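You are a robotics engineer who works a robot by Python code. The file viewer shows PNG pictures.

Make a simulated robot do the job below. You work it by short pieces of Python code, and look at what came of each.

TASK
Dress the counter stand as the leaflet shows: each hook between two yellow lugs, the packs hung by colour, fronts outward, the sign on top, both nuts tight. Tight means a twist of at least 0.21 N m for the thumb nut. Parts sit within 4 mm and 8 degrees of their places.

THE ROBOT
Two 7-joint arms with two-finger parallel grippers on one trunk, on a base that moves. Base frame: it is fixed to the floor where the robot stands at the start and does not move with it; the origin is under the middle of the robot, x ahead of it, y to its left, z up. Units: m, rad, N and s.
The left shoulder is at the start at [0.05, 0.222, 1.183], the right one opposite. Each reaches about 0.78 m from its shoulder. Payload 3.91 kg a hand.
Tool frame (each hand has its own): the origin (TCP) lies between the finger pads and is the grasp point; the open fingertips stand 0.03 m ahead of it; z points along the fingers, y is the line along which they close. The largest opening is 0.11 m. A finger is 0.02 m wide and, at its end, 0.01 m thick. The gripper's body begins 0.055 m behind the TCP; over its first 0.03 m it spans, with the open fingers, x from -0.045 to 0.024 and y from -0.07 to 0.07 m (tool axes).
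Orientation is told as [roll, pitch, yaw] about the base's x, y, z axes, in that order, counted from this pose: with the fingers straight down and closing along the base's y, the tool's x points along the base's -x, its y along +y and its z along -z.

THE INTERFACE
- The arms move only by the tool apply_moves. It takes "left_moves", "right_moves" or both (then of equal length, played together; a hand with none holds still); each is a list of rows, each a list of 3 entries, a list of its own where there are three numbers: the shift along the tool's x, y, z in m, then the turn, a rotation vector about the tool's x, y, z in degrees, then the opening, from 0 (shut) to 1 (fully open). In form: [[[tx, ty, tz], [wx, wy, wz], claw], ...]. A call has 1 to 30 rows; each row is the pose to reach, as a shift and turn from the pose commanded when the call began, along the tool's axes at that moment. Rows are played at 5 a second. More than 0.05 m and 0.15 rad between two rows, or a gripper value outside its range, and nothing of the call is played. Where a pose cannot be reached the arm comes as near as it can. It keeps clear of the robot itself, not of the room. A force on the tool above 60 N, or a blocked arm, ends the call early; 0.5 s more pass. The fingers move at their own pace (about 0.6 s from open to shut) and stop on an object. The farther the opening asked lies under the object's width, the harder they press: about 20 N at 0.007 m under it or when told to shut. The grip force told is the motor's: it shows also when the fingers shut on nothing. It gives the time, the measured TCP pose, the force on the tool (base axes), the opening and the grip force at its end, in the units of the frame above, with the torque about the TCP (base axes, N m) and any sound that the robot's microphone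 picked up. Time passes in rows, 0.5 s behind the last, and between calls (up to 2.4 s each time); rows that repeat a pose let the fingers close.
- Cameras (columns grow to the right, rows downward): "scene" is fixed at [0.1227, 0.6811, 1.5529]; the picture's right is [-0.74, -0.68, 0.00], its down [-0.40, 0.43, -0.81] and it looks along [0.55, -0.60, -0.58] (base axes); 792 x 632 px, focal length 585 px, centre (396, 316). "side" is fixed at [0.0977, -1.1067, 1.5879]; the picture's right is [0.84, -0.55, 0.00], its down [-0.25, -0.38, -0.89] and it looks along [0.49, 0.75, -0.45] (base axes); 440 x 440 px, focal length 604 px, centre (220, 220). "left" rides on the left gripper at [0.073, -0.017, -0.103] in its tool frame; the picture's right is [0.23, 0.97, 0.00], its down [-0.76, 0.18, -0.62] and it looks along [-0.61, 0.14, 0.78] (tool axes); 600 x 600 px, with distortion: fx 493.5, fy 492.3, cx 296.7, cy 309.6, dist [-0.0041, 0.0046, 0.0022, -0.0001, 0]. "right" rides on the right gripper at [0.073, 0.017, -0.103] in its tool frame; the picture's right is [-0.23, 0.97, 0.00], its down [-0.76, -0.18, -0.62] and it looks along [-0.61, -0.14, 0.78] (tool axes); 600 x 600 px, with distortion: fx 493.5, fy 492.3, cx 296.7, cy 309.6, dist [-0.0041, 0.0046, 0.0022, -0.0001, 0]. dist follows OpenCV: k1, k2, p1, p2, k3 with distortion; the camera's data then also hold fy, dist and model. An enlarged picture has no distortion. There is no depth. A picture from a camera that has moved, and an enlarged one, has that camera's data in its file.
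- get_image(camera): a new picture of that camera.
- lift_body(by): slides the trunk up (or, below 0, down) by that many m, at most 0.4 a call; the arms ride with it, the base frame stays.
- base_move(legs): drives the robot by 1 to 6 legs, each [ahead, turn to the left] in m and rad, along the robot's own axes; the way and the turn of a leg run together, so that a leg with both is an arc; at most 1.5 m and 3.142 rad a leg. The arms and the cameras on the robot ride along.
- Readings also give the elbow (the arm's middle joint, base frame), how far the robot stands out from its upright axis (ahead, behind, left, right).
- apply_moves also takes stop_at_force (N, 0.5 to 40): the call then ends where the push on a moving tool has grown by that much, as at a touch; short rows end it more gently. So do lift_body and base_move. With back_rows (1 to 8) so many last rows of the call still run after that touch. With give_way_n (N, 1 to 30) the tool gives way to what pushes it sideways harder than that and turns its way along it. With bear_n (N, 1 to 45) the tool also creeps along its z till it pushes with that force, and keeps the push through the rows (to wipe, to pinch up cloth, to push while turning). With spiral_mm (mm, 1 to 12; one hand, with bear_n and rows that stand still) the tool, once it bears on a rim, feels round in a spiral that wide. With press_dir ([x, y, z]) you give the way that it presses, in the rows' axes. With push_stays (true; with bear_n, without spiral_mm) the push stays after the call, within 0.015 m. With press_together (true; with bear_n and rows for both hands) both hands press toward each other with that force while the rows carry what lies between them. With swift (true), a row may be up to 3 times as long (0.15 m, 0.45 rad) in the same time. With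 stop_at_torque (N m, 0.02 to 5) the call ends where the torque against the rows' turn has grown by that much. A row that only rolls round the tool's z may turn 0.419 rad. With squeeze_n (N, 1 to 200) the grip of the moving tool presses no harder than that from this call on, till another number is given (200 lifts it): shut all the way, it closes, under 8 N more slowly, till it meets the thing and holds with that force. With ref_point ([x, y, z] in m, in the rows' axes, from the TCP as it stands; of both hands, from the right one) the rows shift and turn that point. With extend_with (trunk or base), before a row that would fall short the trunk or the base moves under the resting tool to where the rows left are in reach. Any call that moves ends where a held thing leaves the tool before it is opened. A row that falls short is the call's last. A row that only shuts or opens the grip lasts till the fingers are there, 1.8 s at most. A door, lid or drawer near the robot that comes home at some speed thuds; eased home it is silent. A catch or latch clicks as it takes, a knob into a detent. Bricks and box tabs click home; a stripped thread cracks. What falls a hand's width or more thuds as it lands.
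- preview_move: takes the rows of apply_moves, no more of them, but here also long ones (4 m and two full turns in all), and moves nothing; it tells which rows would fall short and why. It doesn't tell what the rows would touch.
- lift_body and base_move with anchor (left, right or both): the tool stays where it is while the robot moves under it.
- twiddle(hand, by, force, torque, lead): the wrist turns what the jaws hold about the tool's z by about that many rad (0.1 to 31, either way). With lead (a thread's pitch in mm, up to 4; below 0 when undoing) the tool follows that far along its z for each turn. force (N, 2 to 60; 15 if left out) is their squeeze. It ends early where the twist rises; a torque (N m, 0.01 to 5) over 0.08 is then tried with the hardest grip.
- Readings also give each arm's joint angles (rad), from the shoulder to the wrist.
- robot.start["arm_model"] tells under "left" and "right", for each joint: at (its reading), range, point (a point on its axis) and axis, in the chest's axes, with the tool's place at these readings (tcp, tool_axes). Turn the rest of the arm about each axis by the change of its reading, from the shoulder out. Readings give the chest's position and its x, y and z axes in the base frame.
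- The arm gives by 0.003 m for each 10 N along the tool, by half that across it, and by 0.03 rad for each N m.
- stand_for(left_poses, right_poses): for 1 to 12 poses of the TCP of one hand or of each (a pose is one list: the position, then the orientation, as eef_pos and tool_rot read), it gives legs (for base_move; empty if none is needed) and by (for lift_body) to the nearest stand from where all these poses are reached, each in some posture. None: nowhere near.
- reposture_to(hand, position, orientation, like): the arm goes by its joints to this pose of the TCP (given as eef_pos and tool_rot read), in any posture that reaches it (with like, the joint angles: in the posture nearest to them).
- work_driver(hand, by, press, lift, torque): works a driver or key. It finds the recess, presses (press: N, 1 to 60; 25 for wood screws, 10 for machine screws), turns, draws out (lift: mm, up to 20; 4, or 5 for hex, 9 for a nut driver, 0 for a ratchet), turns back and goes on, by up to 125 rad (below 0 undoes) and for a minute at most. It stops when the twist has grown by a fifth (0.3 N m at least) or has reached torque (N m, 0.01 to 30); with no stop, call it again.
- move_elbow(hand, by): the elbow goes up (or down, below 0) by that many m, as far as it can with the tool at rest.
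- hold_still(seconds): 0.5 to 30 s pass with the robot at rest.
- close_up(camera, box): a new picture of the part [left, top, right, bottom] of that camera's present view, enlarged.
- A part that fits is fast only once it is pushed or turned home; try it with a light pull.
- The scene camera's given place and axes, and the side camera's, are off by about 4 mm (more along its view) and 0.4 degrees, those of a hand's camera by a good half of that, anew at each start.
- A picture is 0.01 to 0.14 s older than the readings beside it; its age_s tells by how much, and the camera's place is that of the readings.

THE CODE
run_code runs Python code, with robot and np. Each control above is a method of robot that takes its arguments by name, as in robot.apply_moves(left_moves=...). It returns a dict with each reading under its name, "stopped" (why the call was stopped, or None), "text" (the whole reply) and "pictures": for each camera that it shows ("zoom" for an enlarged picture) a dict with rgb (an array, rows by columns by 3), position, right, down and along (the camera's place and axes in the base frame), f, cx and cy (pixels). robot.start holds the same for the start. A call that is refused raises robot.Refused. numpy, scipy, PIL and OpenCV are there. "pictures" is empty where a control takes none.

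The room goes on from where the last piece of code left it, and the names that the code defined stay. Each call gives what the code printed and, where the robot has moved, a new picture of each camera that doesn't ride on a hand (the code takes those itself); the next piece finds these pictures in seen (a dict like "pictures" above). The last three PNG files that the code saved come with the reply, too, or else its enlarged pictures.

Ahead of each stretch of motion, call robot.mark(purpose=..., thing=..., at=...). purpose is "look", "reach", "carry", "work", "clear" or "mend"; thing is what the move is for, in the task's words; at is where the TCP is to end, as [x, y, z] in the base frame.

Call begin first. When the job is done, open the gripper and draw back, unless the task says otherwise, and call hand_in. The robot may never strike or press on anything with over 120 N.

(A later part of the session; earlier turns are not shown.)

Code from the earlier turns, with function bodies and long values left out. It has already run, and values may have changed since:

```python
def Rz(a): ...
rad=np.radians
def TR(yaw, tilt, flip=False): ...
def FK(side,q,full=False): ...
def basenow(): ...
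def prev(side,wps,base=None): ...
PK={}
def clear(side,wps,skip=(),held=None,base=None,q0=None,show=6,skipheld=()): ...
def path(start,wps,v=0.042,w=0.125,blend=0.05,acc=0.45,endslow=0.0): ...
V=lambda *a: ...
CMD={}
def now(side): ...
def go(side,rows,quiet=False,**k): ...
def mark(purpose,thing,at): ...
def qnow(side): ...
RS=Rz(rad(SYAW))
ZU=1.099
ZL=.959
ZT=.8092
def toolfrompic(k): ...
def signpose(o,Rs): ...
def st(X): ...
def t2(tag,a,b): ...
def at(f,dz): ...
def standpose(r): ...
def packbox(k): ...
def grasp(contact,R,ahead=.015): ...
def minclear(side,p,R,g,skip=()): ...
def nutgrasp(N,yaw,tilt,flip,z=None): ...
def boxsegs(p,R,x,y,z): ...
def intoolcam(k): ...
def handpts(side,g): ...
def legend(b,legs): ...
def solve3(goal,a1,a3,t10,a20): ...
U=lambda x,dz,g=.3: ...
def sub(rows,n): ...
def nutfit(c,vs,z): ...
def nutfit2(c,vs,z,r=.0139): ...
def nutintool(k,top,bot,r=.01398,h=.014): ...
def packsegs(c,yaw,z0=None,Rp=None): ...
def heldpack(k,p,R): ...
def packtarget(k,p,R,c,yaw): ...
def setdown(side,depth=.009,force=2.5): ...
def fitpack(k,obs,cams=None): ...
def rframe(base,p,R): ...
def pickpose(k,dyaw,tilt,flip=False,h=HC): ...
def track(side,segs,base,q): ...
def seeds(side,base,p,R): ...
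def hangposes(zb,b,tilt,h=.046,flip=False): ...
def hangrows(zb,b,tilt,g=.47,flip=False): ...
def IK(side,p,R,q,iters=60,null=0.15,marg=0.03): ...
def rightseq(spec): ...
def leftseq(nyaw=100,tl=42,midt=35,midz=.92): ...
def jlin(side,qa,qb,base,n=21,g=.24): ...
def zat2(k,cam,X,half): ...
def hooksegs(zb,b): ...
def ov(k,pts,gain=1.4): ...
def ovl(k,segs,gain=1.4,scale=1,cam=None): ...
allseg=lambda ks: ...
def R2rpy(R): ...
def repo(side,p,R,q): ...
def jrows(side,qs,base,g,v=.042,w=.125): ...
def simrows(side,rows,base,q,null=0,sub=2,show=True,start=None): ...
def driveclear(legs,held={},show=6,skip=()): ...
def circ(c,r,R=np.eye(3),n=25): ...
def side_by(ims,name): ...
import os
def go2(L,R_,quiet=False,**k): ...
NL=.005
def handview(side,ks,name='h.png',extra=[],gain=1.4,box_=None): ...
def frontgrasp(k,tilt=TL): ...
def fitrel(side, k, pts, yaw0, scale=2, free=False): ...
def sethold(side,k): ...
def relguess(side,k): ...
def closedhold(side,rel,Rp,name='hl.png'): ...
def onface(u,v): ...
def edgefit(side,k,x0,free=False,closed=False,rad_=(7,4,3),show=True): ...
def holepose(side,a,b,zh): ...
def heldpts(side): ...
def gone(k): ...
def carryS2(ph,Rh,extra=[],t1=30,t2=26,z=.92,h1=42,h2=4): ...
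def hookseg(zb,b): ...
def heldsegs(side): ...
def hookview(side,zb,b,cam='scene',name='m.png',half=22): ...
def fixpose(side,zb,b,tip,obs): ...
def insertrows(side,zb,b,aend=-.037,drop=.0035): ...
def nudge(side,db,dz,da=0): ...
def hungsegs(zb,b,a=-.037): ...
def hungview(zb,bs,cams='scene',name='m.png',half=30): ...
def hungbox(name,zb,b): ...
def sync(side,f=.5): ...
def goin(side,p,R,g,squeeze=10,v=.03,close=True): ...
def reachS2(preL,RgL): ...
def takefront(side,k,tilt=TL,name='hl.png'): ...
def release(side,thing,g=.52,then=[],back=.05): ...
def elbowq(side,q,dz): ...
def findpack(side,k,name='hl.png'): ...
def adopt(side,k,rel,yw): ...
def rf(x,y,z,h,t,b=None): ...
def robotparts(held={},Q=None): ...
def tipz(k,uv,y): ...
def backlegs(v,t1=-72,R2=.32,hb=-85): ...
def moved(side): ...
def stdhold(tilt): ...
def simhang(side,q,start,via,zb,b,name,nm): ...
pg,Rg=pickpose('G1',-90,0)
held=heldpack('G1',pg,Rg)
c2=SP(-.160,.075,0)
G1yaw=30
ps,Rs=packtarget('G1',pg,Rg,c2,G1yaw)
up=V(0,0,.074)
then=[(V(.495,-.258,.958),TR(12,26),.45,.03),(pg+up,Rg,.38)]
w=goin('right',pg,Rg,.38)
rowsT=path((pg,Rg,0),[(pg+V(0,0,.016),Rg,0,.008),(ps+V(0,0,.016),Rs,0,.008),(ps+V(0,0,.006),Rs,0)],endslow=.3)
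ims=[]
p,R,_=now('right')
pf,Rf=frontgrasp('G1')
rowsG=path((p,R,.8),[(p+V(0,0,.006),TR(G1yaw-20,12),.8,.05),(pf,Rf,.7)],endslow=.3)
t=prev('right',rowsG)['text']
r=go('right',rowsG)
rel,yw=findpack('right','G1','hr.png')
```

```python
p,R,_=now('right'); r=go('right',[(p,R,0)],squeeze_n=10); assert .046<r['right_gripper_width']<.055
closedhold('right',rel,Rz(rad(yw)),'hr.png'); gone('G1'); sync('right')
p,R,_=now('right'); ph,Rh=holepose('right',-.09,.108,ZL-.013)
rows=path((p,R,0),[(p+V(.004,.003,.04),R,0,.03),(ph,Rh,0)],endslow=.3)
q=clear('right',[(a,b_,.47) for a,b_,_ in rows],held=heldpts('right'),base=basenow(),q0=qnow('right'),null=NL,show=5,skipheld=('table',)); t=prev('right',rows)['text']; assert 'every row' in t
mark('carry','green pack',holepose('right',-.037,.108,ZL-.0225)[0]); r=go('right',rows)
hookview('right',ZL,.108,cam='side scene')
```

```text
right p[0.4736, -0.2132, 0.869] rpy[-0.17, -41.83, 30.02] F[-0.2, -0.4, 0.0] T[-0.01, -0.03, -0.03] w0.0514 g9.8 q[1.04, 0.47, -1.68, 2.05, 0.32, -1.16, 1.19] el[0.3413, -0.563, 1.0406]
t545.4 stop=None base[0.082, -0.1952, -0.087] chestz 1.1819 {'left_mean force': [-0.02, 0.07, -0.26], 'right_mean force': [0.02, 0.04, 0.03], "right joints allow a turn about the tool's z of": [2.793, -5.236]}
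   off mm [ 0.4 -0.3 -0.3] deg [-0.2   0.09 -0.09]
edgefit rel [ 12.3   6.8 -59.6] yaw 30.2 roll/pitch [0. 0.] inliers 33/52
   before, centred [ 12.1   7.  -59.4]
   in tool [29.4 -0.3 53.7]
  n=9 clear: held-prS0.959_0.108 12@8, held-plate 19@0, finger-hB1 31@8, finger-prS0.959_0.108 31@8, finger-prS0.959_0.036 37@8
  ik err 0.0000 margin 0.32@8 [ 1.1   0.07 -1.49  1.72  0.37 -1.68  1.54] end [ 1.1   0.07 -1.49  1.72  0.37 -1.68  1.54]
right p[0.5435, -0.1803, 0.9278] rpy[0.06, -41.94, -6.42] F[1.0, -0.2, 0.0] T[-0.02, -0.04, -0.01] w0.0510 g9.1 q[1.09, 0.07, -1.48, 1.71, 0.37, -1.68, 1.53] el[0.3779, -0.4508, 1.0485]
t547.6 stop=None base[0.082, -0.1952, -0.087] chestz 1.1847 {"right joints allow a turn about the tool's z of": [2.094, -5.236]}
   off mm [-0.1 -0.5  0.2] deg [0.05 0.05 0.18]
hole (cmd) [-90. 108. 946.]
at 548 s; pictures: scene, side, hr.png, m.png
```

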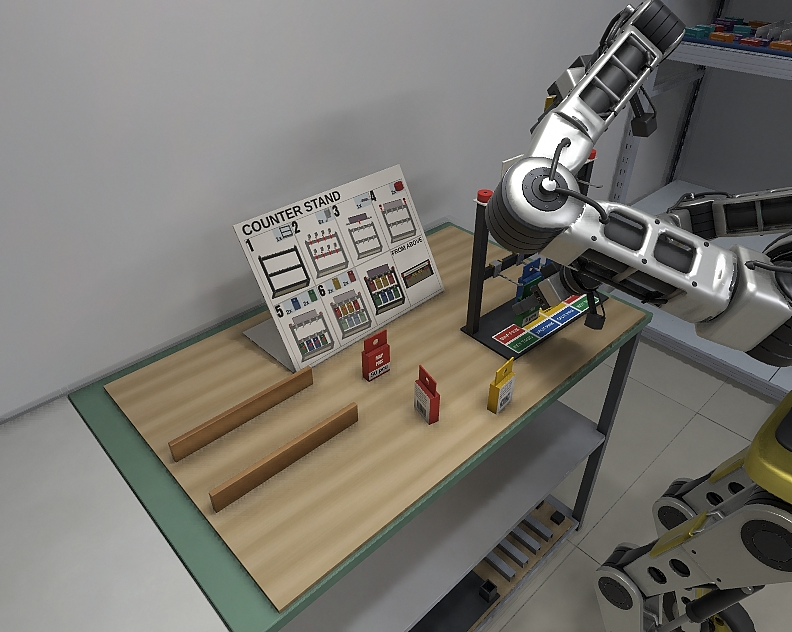

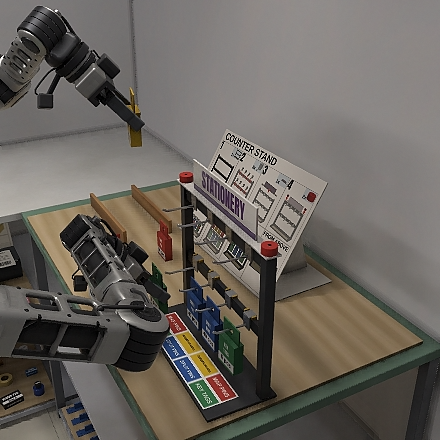

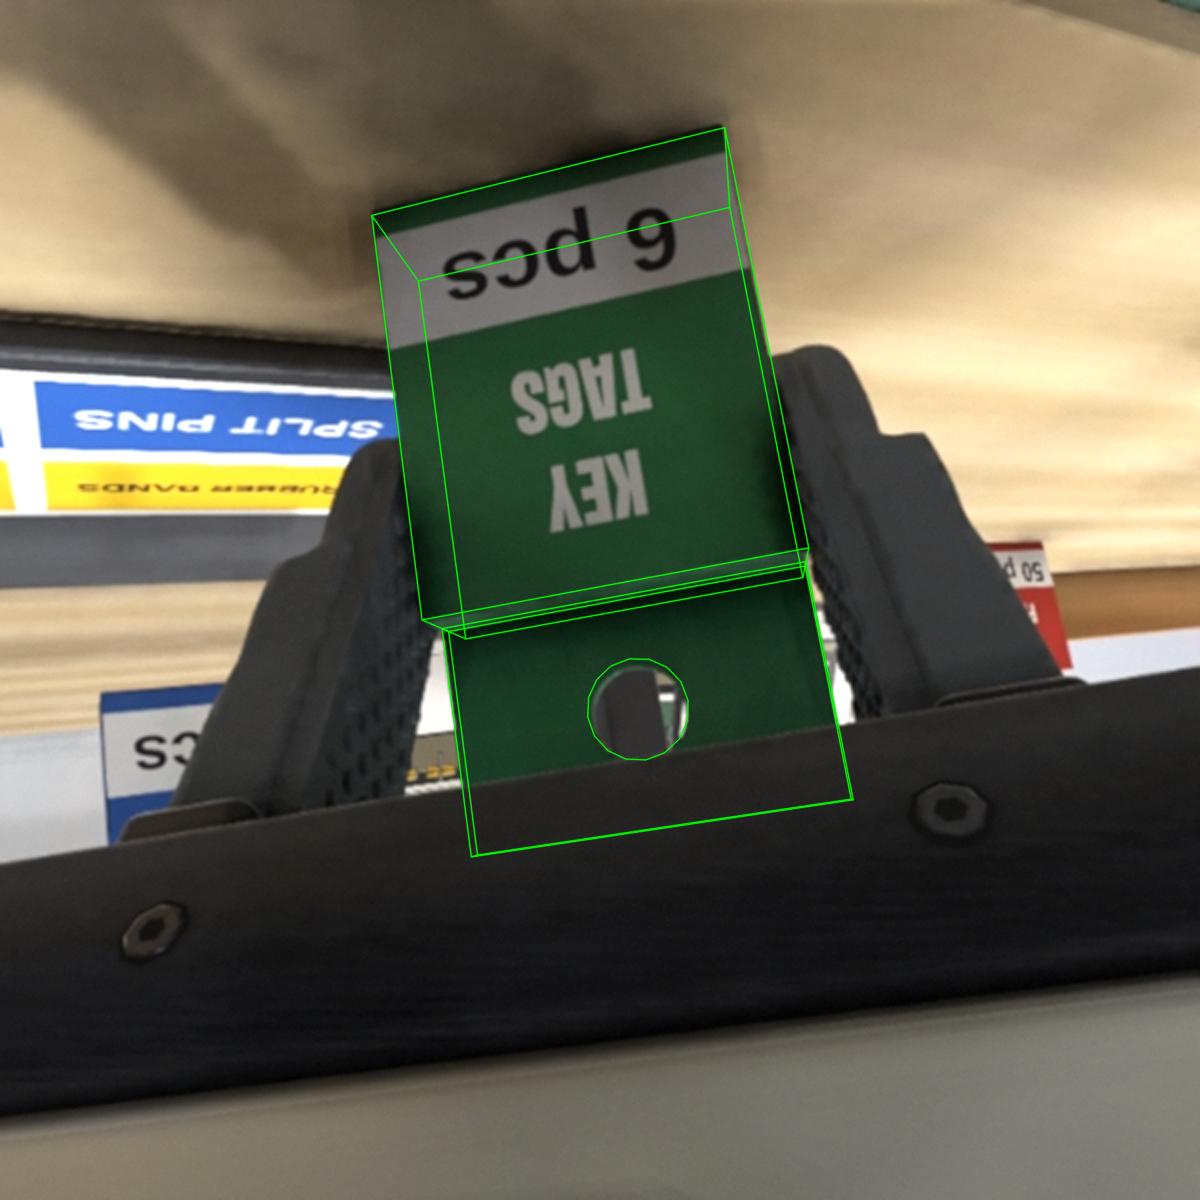

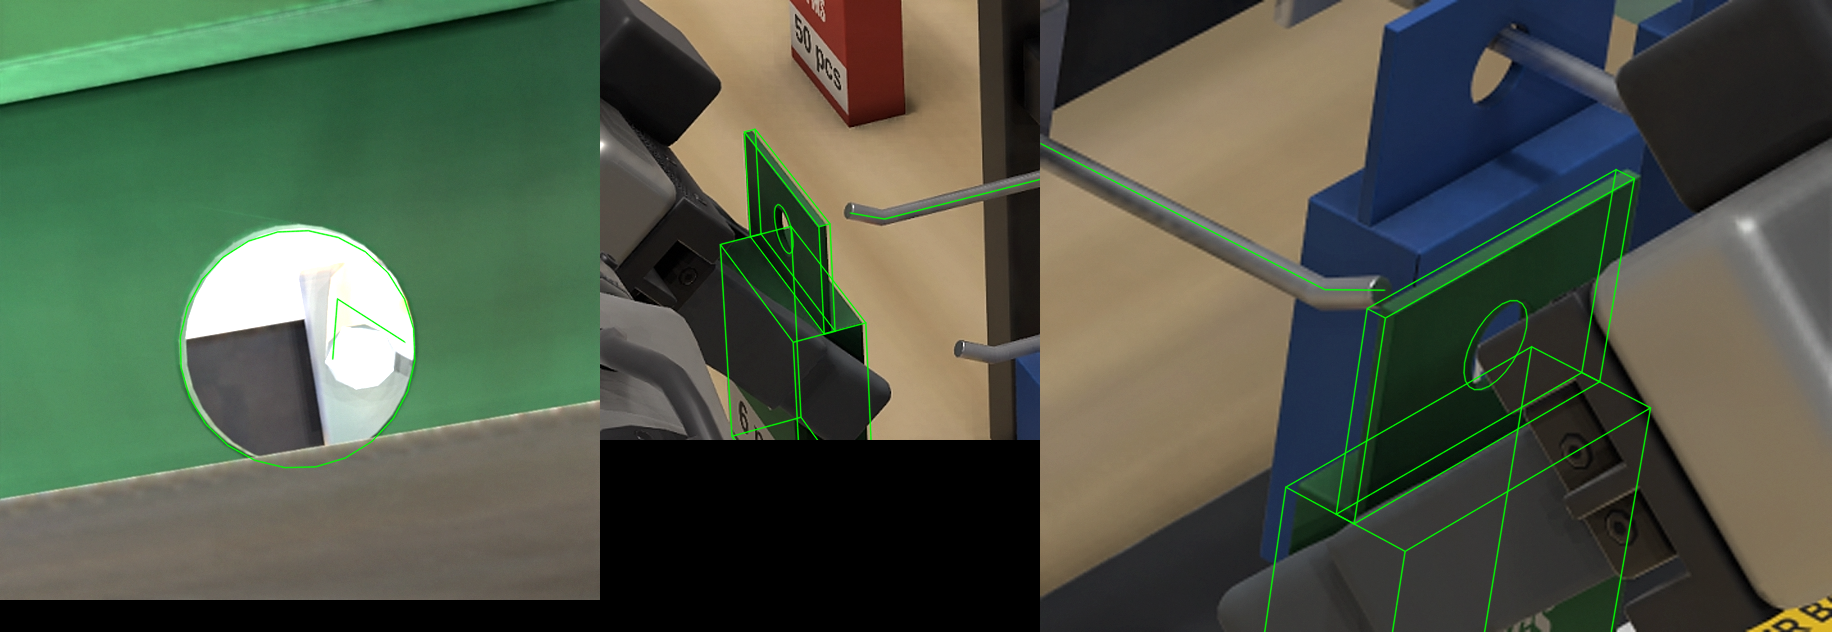

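```python
fixpose('right',ZL,.1087,(361,358),{'zscene':{'tl':(348,318),'tr':(598,179)}})
rows=insertrows('right',ZL,.1087,drop=.0037)
r=go('right',rows,stop_at_force=3)
hookview('right',ZL,.1087,cam='side scene')
```

```text
offset (a,b,z) mm [ 0.1 -1.  -0.3] res [-0.1  0.2  0.2 -0.2  0.  -0.2  0.  -0.1 -0.1]
right p[0.5949, -0.1833, 0.9217] rpy[0.06, -41.88, -6.3] F[-0.5, 0.4, -0.7] T[-0.02, -0.02, 0.0] w0.0510 g9.4 q[1.12, 0.05, -1.46, 1.51, 0.39, -1.52, 1.44] el[0.3834, -0.4447, 1.0568]
t550.3 stop=None base[0.0821, -0.1952, -0.087] chestz 1.1844 {"right joints allow a turn about the tool's z of": [2.269, -5.061]}
   off mm [-1.4  1.9  2.6] deg [0.06 0.11 0.3 ]
hole (cmd) [-37.  108.7 937.5]
at 550 s; pictures: scene, side, m.png
```

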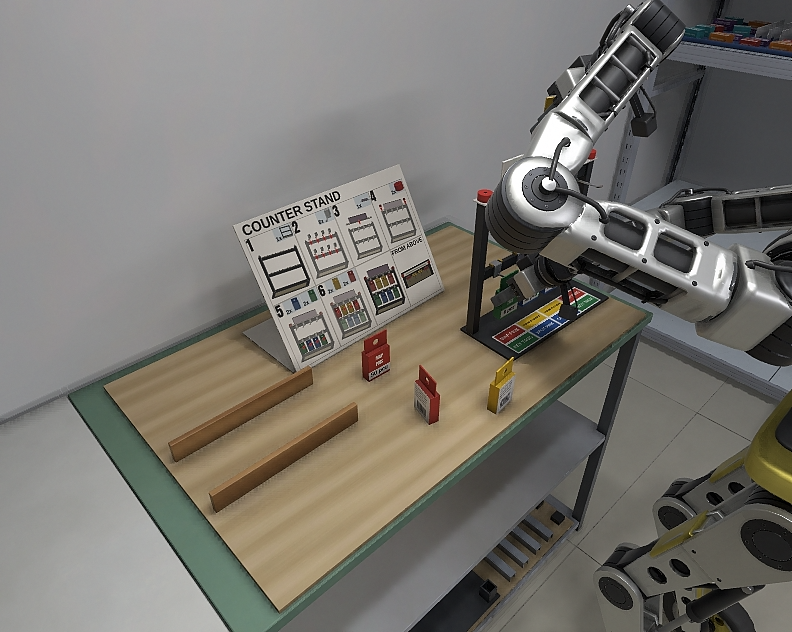

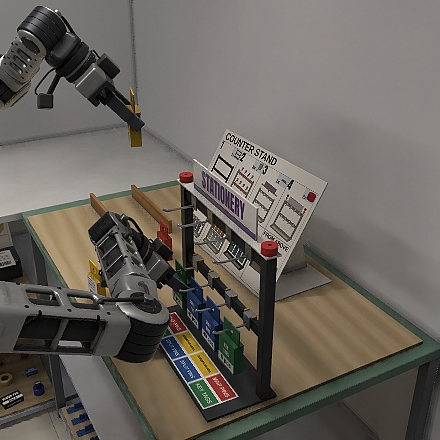

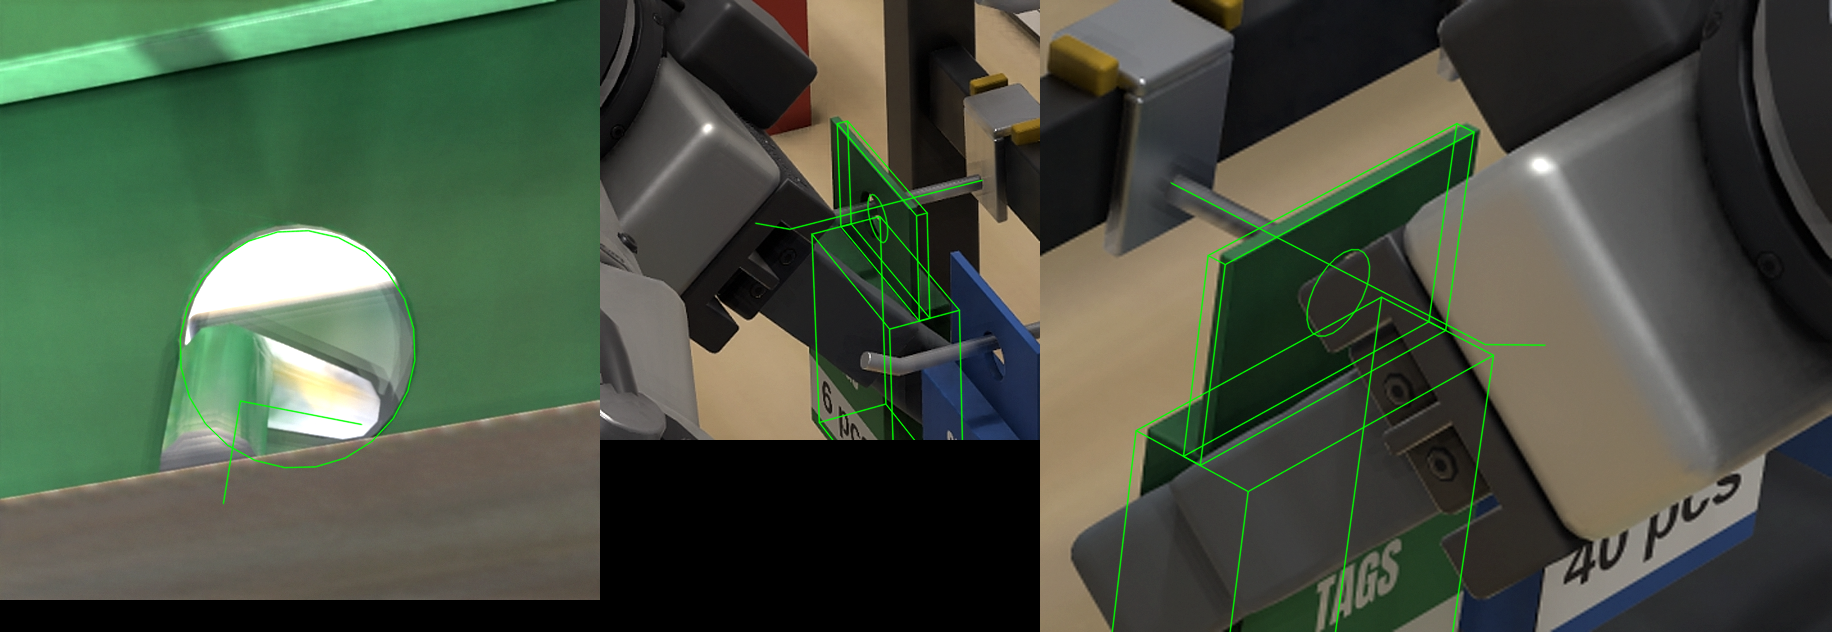

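```python
p,R,_=now('right'); CMD['right']=(p+RS@V(-.0012,.0005,.0013),R)
r=nudge('right',-.0004,-.0017,.0012); print(r['right_ft_force'])
hungbox('hG1',ZL,.108); b0=basenow(); p,R,_=now('right')
then=[(V(.485,-.30,.925),TR(-6,42),.66,.08),rf(.39,-.33,.915,-5,45)+(.8,)]
rowsR=path((p,R,.52),[(p+RS@V(-.035,0,0),R,.52,.006),(p+RS@V(-.065,0,.002),R,.6,.015)]+then,v=.04)
q=clear('right',rowsR[2:],base=b0,q0=qnow('right'),null=NL,show=5); print(prev('right',rowsR)['text'],FK('right',q,True)[2][3].round(2))
ph,Rh=holepose('left',-.09,-.036,ZU-.013)
rowsL=path(now('left'),[(holepose('left',-.118,0,ZU+.03)[0],TR(-8,42),0),(ph,Rh,0)],endslow=.3)
q=clear('left',[(a,b_,.47) for a,b_,_ in rowsL],held=heldpts('left'),base=b0,q0=qnow('left'),null=NL,show=5)
hookview('right',ZL,.1087,cam='side scene')
```

```text
[0.2, 0.0, 0.3]
  n=12 clear: finger-prS0.959_0.036 39@0, finger-prS0.959_0.108 41@0, finger-hB1 45@0, finger-hG1 45@0, finger-prS0.959_-0.036 49@2
  ik err 0.0000 margin 0.12@8 [ 0.98  1.26 -1.52  2.4   0.27 -1.2   1.49] end [ 0.95  1.51 -1.53  2.34  0.26 -0.91  1.45]
every row is in reach [ 0.08 -0.52 -0.02]
  n=10 clear: held-prS1.099_-0.036 11@8, finger-prS1.099_-0.036 19@7, finger-prS1.099_0.036 22@6, held-prS1.099_0.036 31@6, finger-prS1.099_-0.108 36@9
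  ik err 0.0000 margin 0.30@0 [ 1.92  0.61 -1.15  1.95  1.41 -1.71  1.06] end [ 1.69  0.02 -1.6   1.73  0.95 -1.61  1.69]
hole (cmd) [-37.  108.8 937.1]
at 551 s; pictures: scene, side, m.png
```

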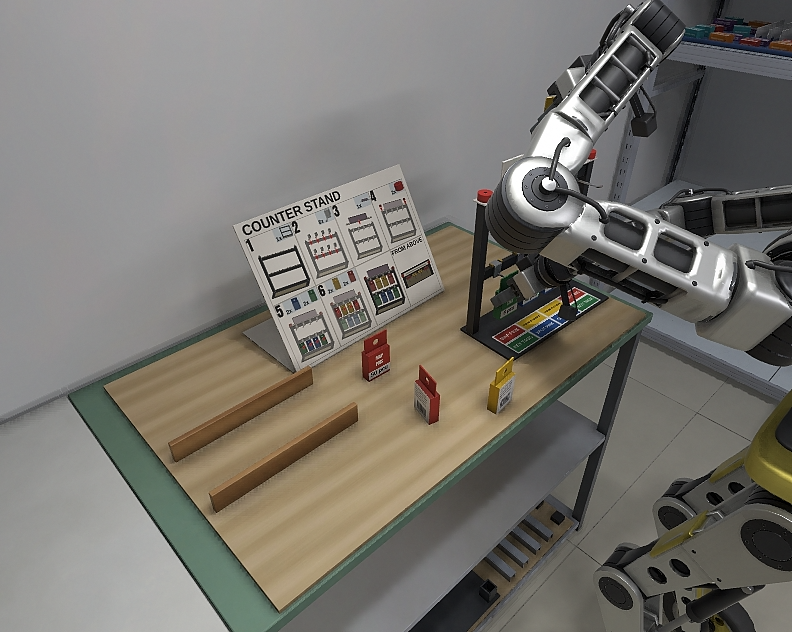

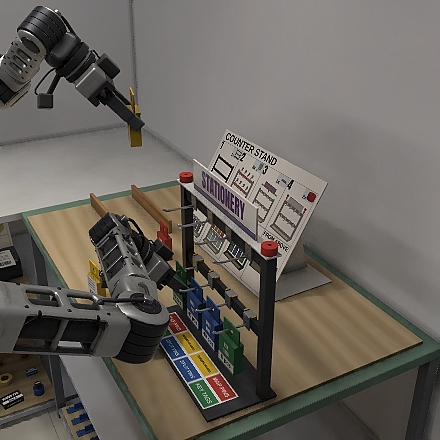

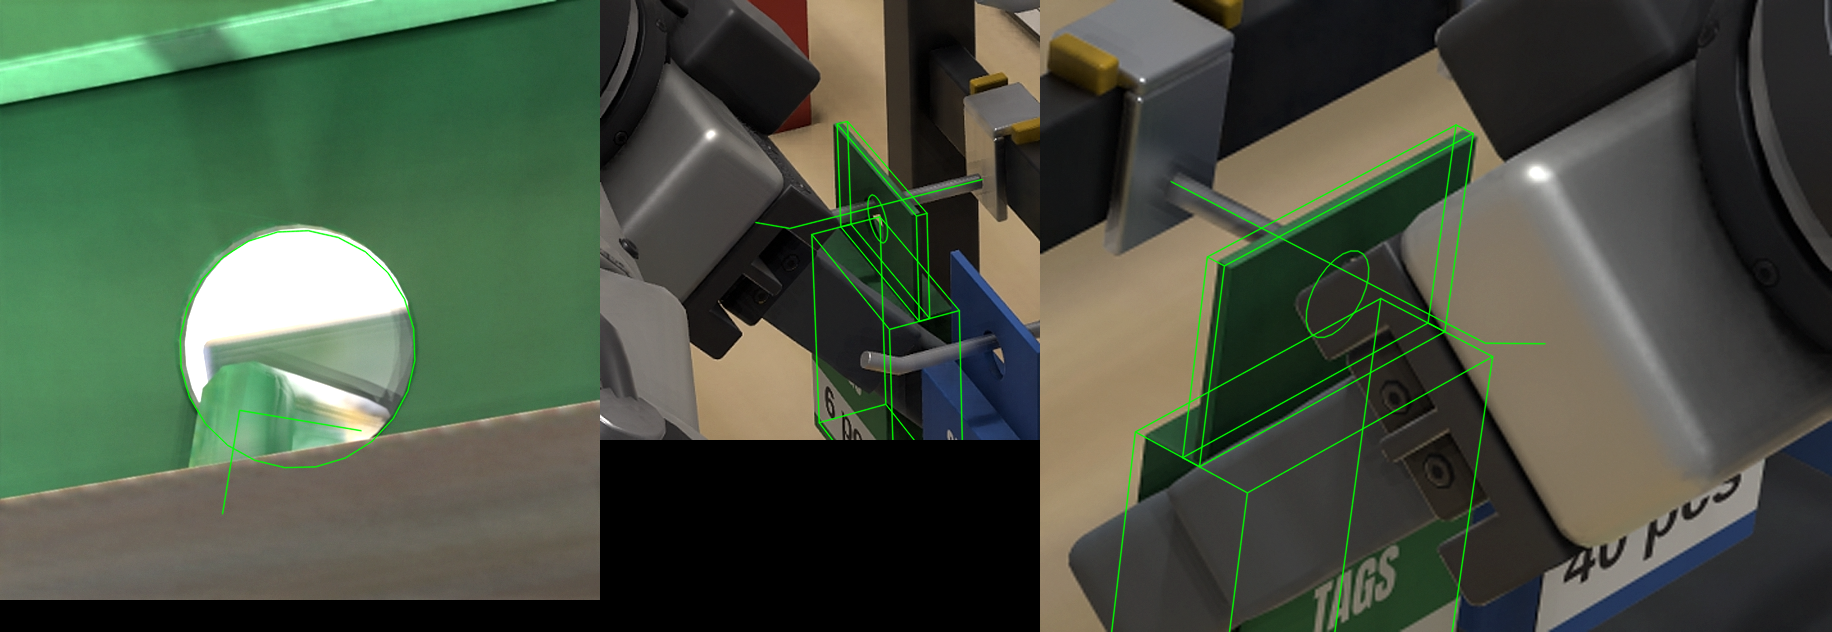

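```python
r=release('right','green pack',then=then); assert not r['stopped']
hungview(ZL,[-.108,-.036,.036,.108],cams='side scene',name='m2.png',half=52)
ph,Rh=holepose('left',-.09,-.036,ZU-.013)
rowsL=path(now('left'),[(holepose('left',-.122,0,ZU+.03)[0],TR(-8,42),0),(ph,Rh,0)],endslow=.3)
t=prev('left',rowsL)['text']; assert 'every row' in t
mark('carry','yellow pack',holepose('left',-.037,-.036,ZU-.0225)[0]); r=go('left',rowsL)
hookview('left',ZU,-.036,cam='side scene')
```

```text
right p[0.4457, -0.5644, 0.9144] rpy[-0.17, -44.69, -10.14] F[0.0, 0.0, -0.3] T[-0.02, -0.01, 0.01] w0.0884 g0.1 q[0.92, 1.51, -1.5, 2.34, 0.28, -0.92, 1.44] el[0.1262, -0.7215, 1.1653]
t555.1 stop=None base[0.082, -0.1952, -0.087] chestz 1.1845 {"right joints allow a turn about the tool's z of": [1.571, -4.363]}
   off mm [ 0.9 -0.7 -0.6] deg [-0.07  0.33 -0.14]
left p[0.5293, -0.3277, 1.0688] rpy[0.0, -42.11, -6.88] F[-0.2, 0.6, 0.0] T[0.02, -0.03, 0.03] w0.0509 g9.6 q[1.67, 0.01, -1.57, 1.72, 0.93, -1.64, 1.66] el[0.4505, -0.0259, 1.2116]
t557.5 stop=None base[0.082, -0.1952, -0.087] chestz 1.181 {"left joints allow a turn about the tool's z of": [4.887, -1.92]}
   off mm [ 0.2 -4.3  1.7] deg [-0.01 -0.11 -0.32]
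hole (cmd) [ -90.  -36. 1086.]
at 558 s; pictures: scene, side, m2.png, m.png
```

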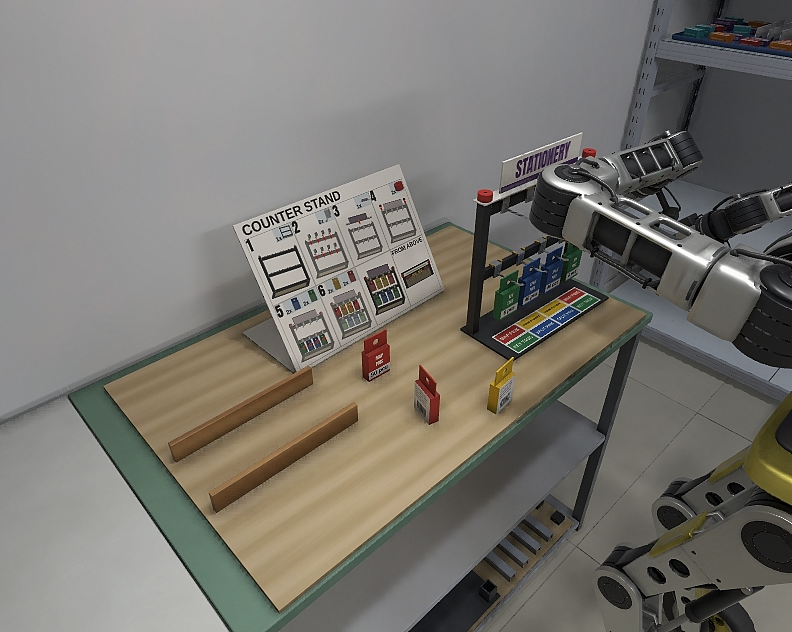

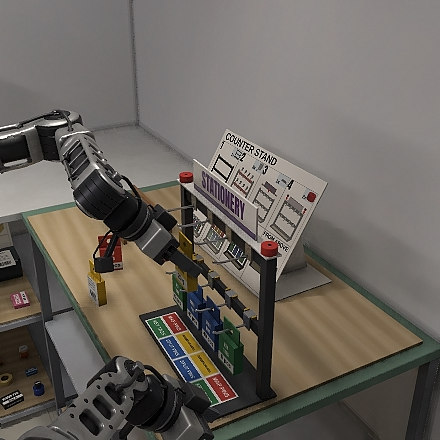

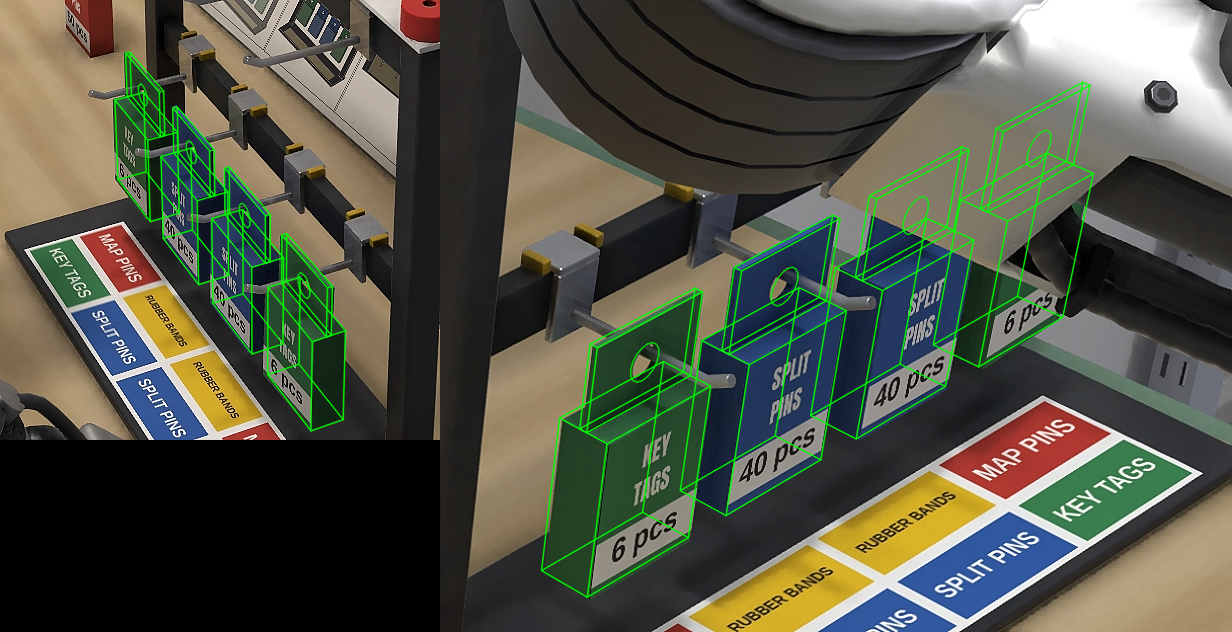

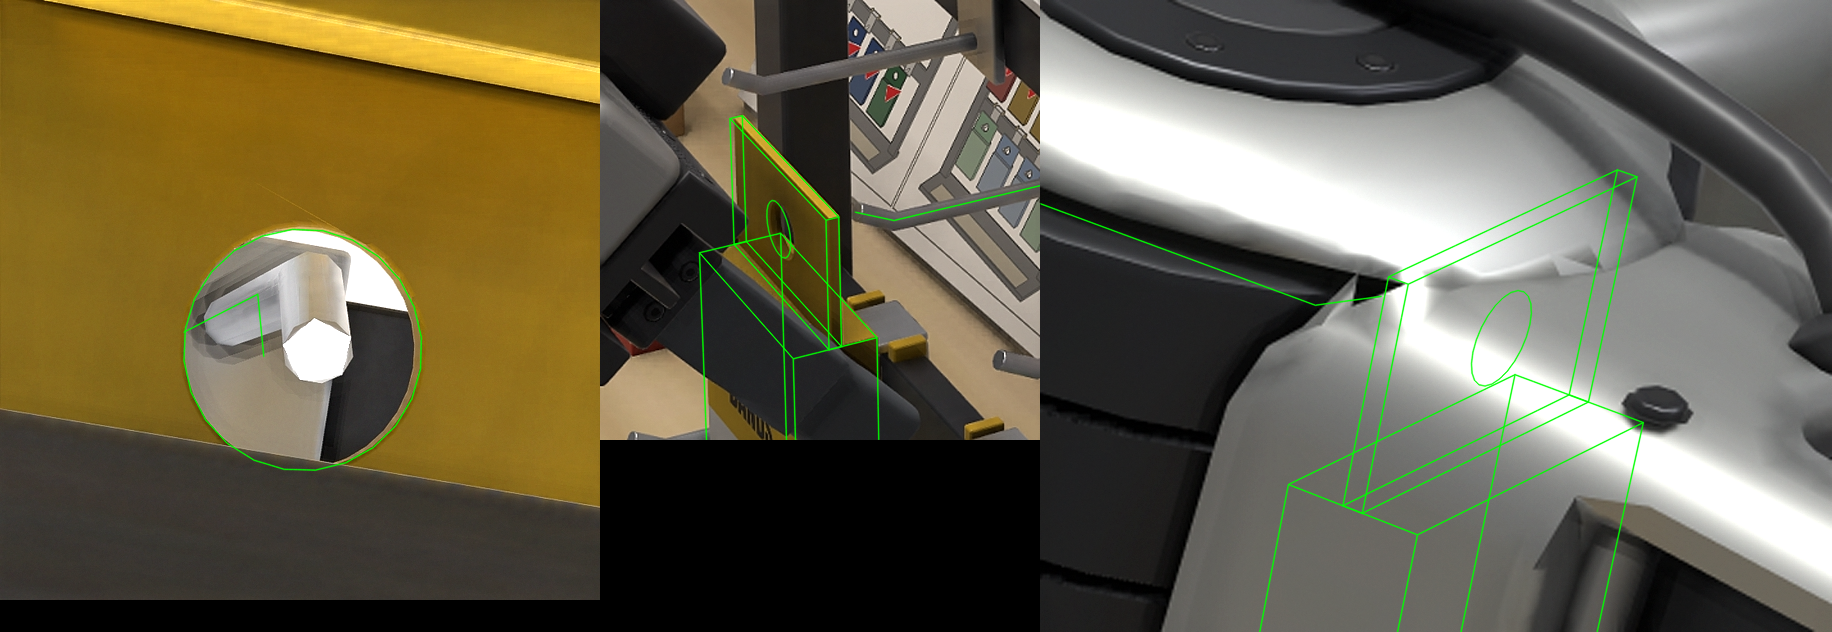

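```python
hookview('left',ZU,-.036,cam='side'); print(toolfrompic('hv')[0]-now('left')[0])
```

```text
hole (cmd) [ -90.  -36. 1086.]
[ 0.001  -0.0031  0.0014]
at 558 s; pictures: m.png
```

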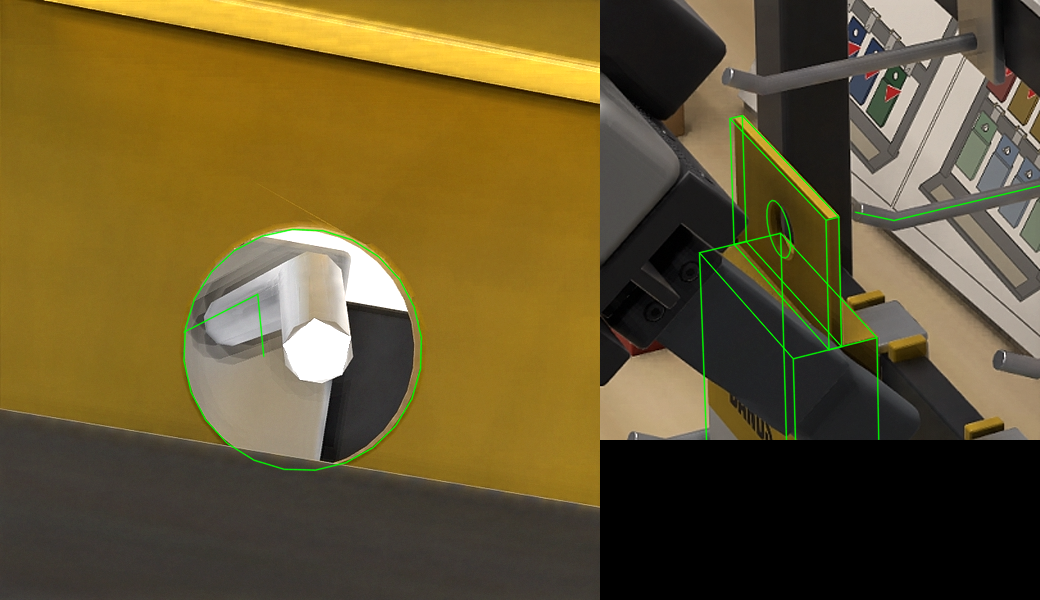

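```python
fixpose('left',ZU,-.036,(317,350),{'zside':{'tl':(132,118),'tr':(228,219)}})
rows=insertrows('left',ZU,-.036,drop=.0036)
r=go('left',rows,stop_at_force=3)
hookview('left',ZU,-.036,cam='side')
```

```text
offset (a,b,z) mm [-0.7 -3.1  1.2] res [-0.2 -0.6  0.1  0.5  0.2  0.7 -0.2  0.2 -0.1]
left p[0.5811, -0.3284, 1.0577] rpy[0.0, -42.11, -6.88] F[0.2, 0.3, -0.3] T[-0.02, 0.02, 0.01] w0.0509 g9.5 q[1.64, 0.02, -1.6, 1.56, 0.9, -1.51, 1.54] el[0.4541, -0.0235, 1.2041]
t560.3 stop=None base[0.082, -0.1952, -0.087] chestz 1.1848 {"left joints allow a turn about the tool's z of": [4.712, -2.269]}
   off mm [-0.7  1.1 -1. ] deg [-0.01 -0.11 -0.32]
hole (cmd) [ -37.   -36.  1077.6]
at 560 s; pictures: scene, side, m.png
```

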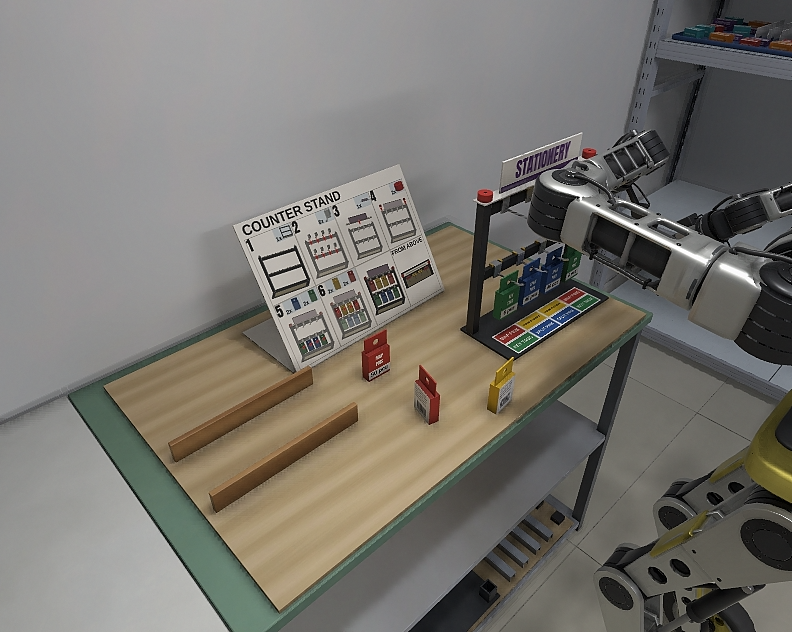

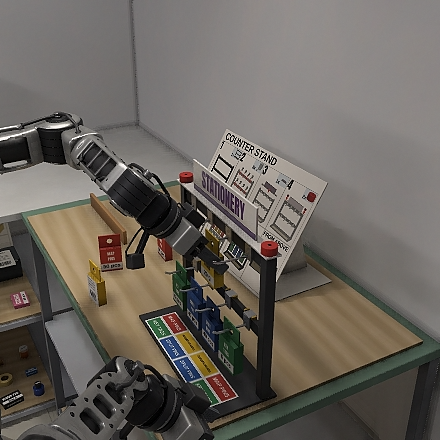

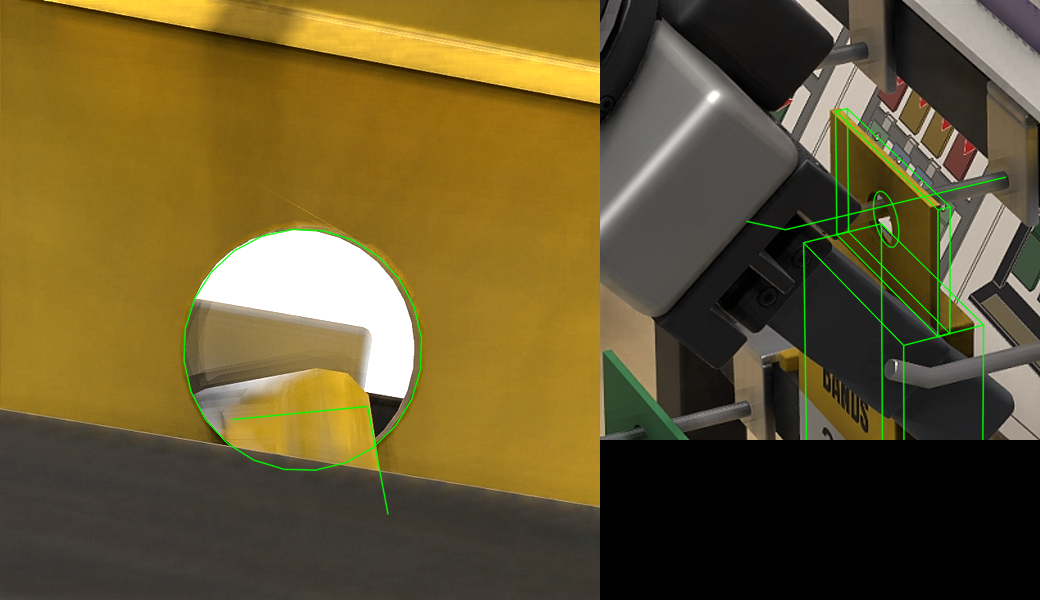

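```python
p,R,_=now('left'); CMD['left']=(p+RS@V(-.001,.0019,-.0005),R)
r=nudge('left',-.0017,.0002,.001); print(r['left_ft_force'])
hookview('left',ZU,-.036,cam='side')
```

```text
[-0.3, -0.2, -0.1]
hole (cmd) [ -37.   -35.8 1077.3]
at 561 s; pictures: scene, side, m.png
```

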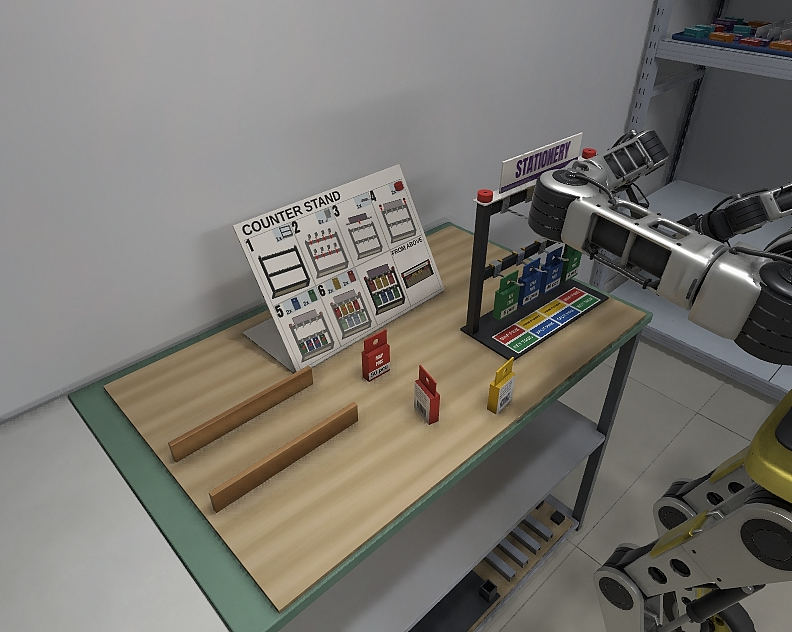

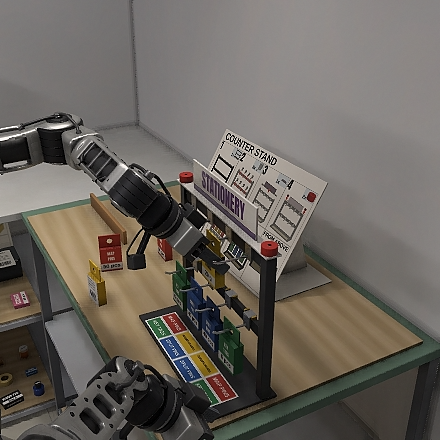

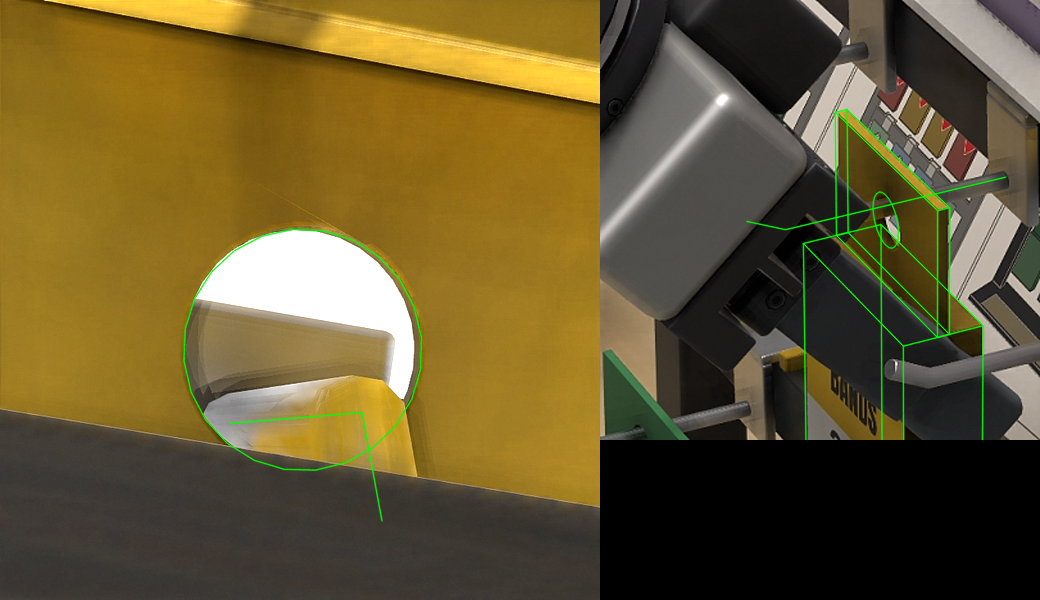

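```python
hungbox('hY2',ZU,-.036)
def releaserows(side,then,g=.52,back=.05,v=.042,w=.143):
    p,R,_=now(side); return path((p,R,g),[(p+RS@V(-back*.7,0,0),R,g,.006),(p+RS@V(-back-.015,0,.002),R,.6,.015)]+then,v=v,w=w,endslow=.2)
def release2(side,thing,rows,nxt=None,g=.52):
    p,R,_=now(side); t=prev(side,rows)['text']; assert 'every row' in t,t
    mark('clear',thing,p+RS@V(-.065,0,0))
    r=go(side,[(p,R,g)],quiet=True); assert r[side+'_gripper_width']>.055 and r[side+'_gripper_force']<3
    if nxt: mark('reach',*nxt)
    return go(side,rows)
pf,Rf=frontgrasp('Y1',38); pre=pf-Rf[:,2]*.055
rows=releaserows('left',[(V(.495,-.15,1.05),TR(-70,28),.66,.08),(V(.53,-.035,.98),TR(-145,34),.66,.06),(pre,Rf,.66)])
q=clear('left',rows[2:],base=basenow(),q0=qnow('left'),null=NL,show=6); print(len(rows),prev('left',rows)['text'])
q=clear('left',path((pre,Rf,.66),[(pf,Rf,.66)]),base=basenow(),q0=q,null=NL,show=4)
```

```text
n=23 clear: finger-Y1t 14@20, finger-Y1 28@22, finger-prS1.099_0.036 33@1, finger-prS1.099_0.108 34@5, finger-prS1.099_-0.036 43@0, finger-hY2 44@0
  ik err 0.0000 margin 0.12@22 [ 1.34  0.6  -1.59  1.13  1.87 -1.89 -2.47] end [ 1.34  0.6  -1.59  1.13  1.87 -1.89 -2.47]
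25 every row is in reach
  n=4 clear: finger-Y1 10@2, finger-Y1t 10@2, finger-table 31@3, body-Y1t 36@3
  ik err 0.0000 margin 0.13@0 [ 1.33  0.61 -1.59  1.15  1.86 -1.87 -2.46] end [ 1.26  0.67 -1.61  1.26  1.84 -1.77 -2.42]
at 561 s; pictures: scene, side
```

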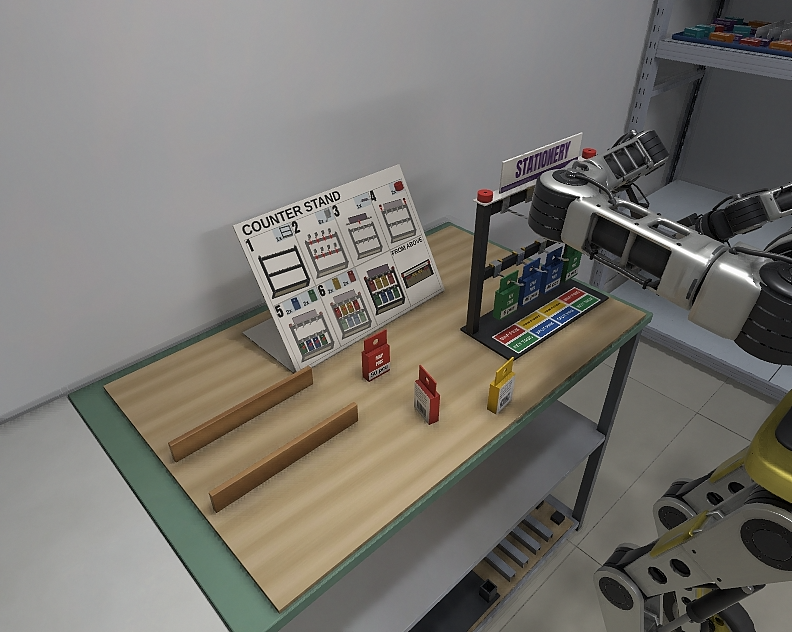

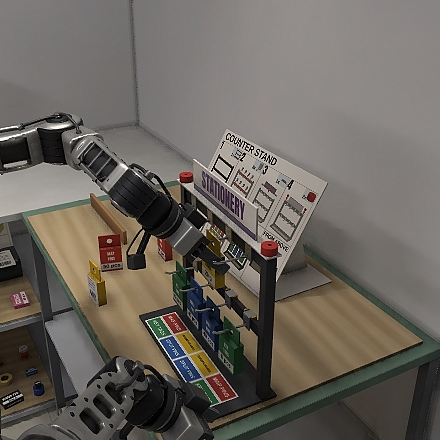

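```python
pre=pf-Rf[:,2]*.062
rows=releaserows('left',[(V(.495,-.15,1.05),TR(-70,28),.66,.08),(V(.545,-.035,.99),TR(-148,34),.66,.05),(pre,Rf,.66)])
q=clear('left',rows[2:],base=basenow(),q0=qnow('left'),null=NL,show=4)
r=release2('left','yellow pack',rows,('yellow pack',pf))
rel,yw=findpack('left','Y1')
hungview(ZU,[-.036],cams='side',name='m2.png',half=30)
```

```text
n=23 clear: finger-Y1t 23@21, finger-prS1.099_0.036 33@1, finger-prS1.099_0.108 34@5, finger-Y1 35@22
  ik err 0.0000 margin 0.10@22 [ 1.35  0.6  -1.58  1.11  1.86 -1.9  -2.47] end [ 1.35  0.6  -1.58  1.11  1.86 -1.9  -2.47]
left p[0.5447, -0.0053, 0.9184] rpy[0.0, -38.16, -178.25] F[-0.1, 0.2, -0.1] T[-0.02, 0.03, -0.02] w0.0725 g0.0 q[1.34, 0.6, -1.55, 1.11, 1.85, -1.92, -2.47] el[0.419, 0.143, 1.1229]
t566.8 stop=None base[0.082, -0.1952, -0.087] chestz 1.1802 {"left joints allow a turn about the tool's z of": [0.524, -5.585]}
   off mm [ 2.   0.  -0.6] deg [-0.    0.16  0.2 ]
edgefit rel [ -52.2   -0.9 -110.2] yaw -178.6 roll/pitch [0. 0.] inliers 44/52
pack by cmd [ 0.4905 -0.0062  0.8088] by meas [ 0.4925 -0.0062  0.8082] model [ 0.4929 -0.0067  0.    ]
at 567 s; pictures: scene, side, hl.png, m2.png
```

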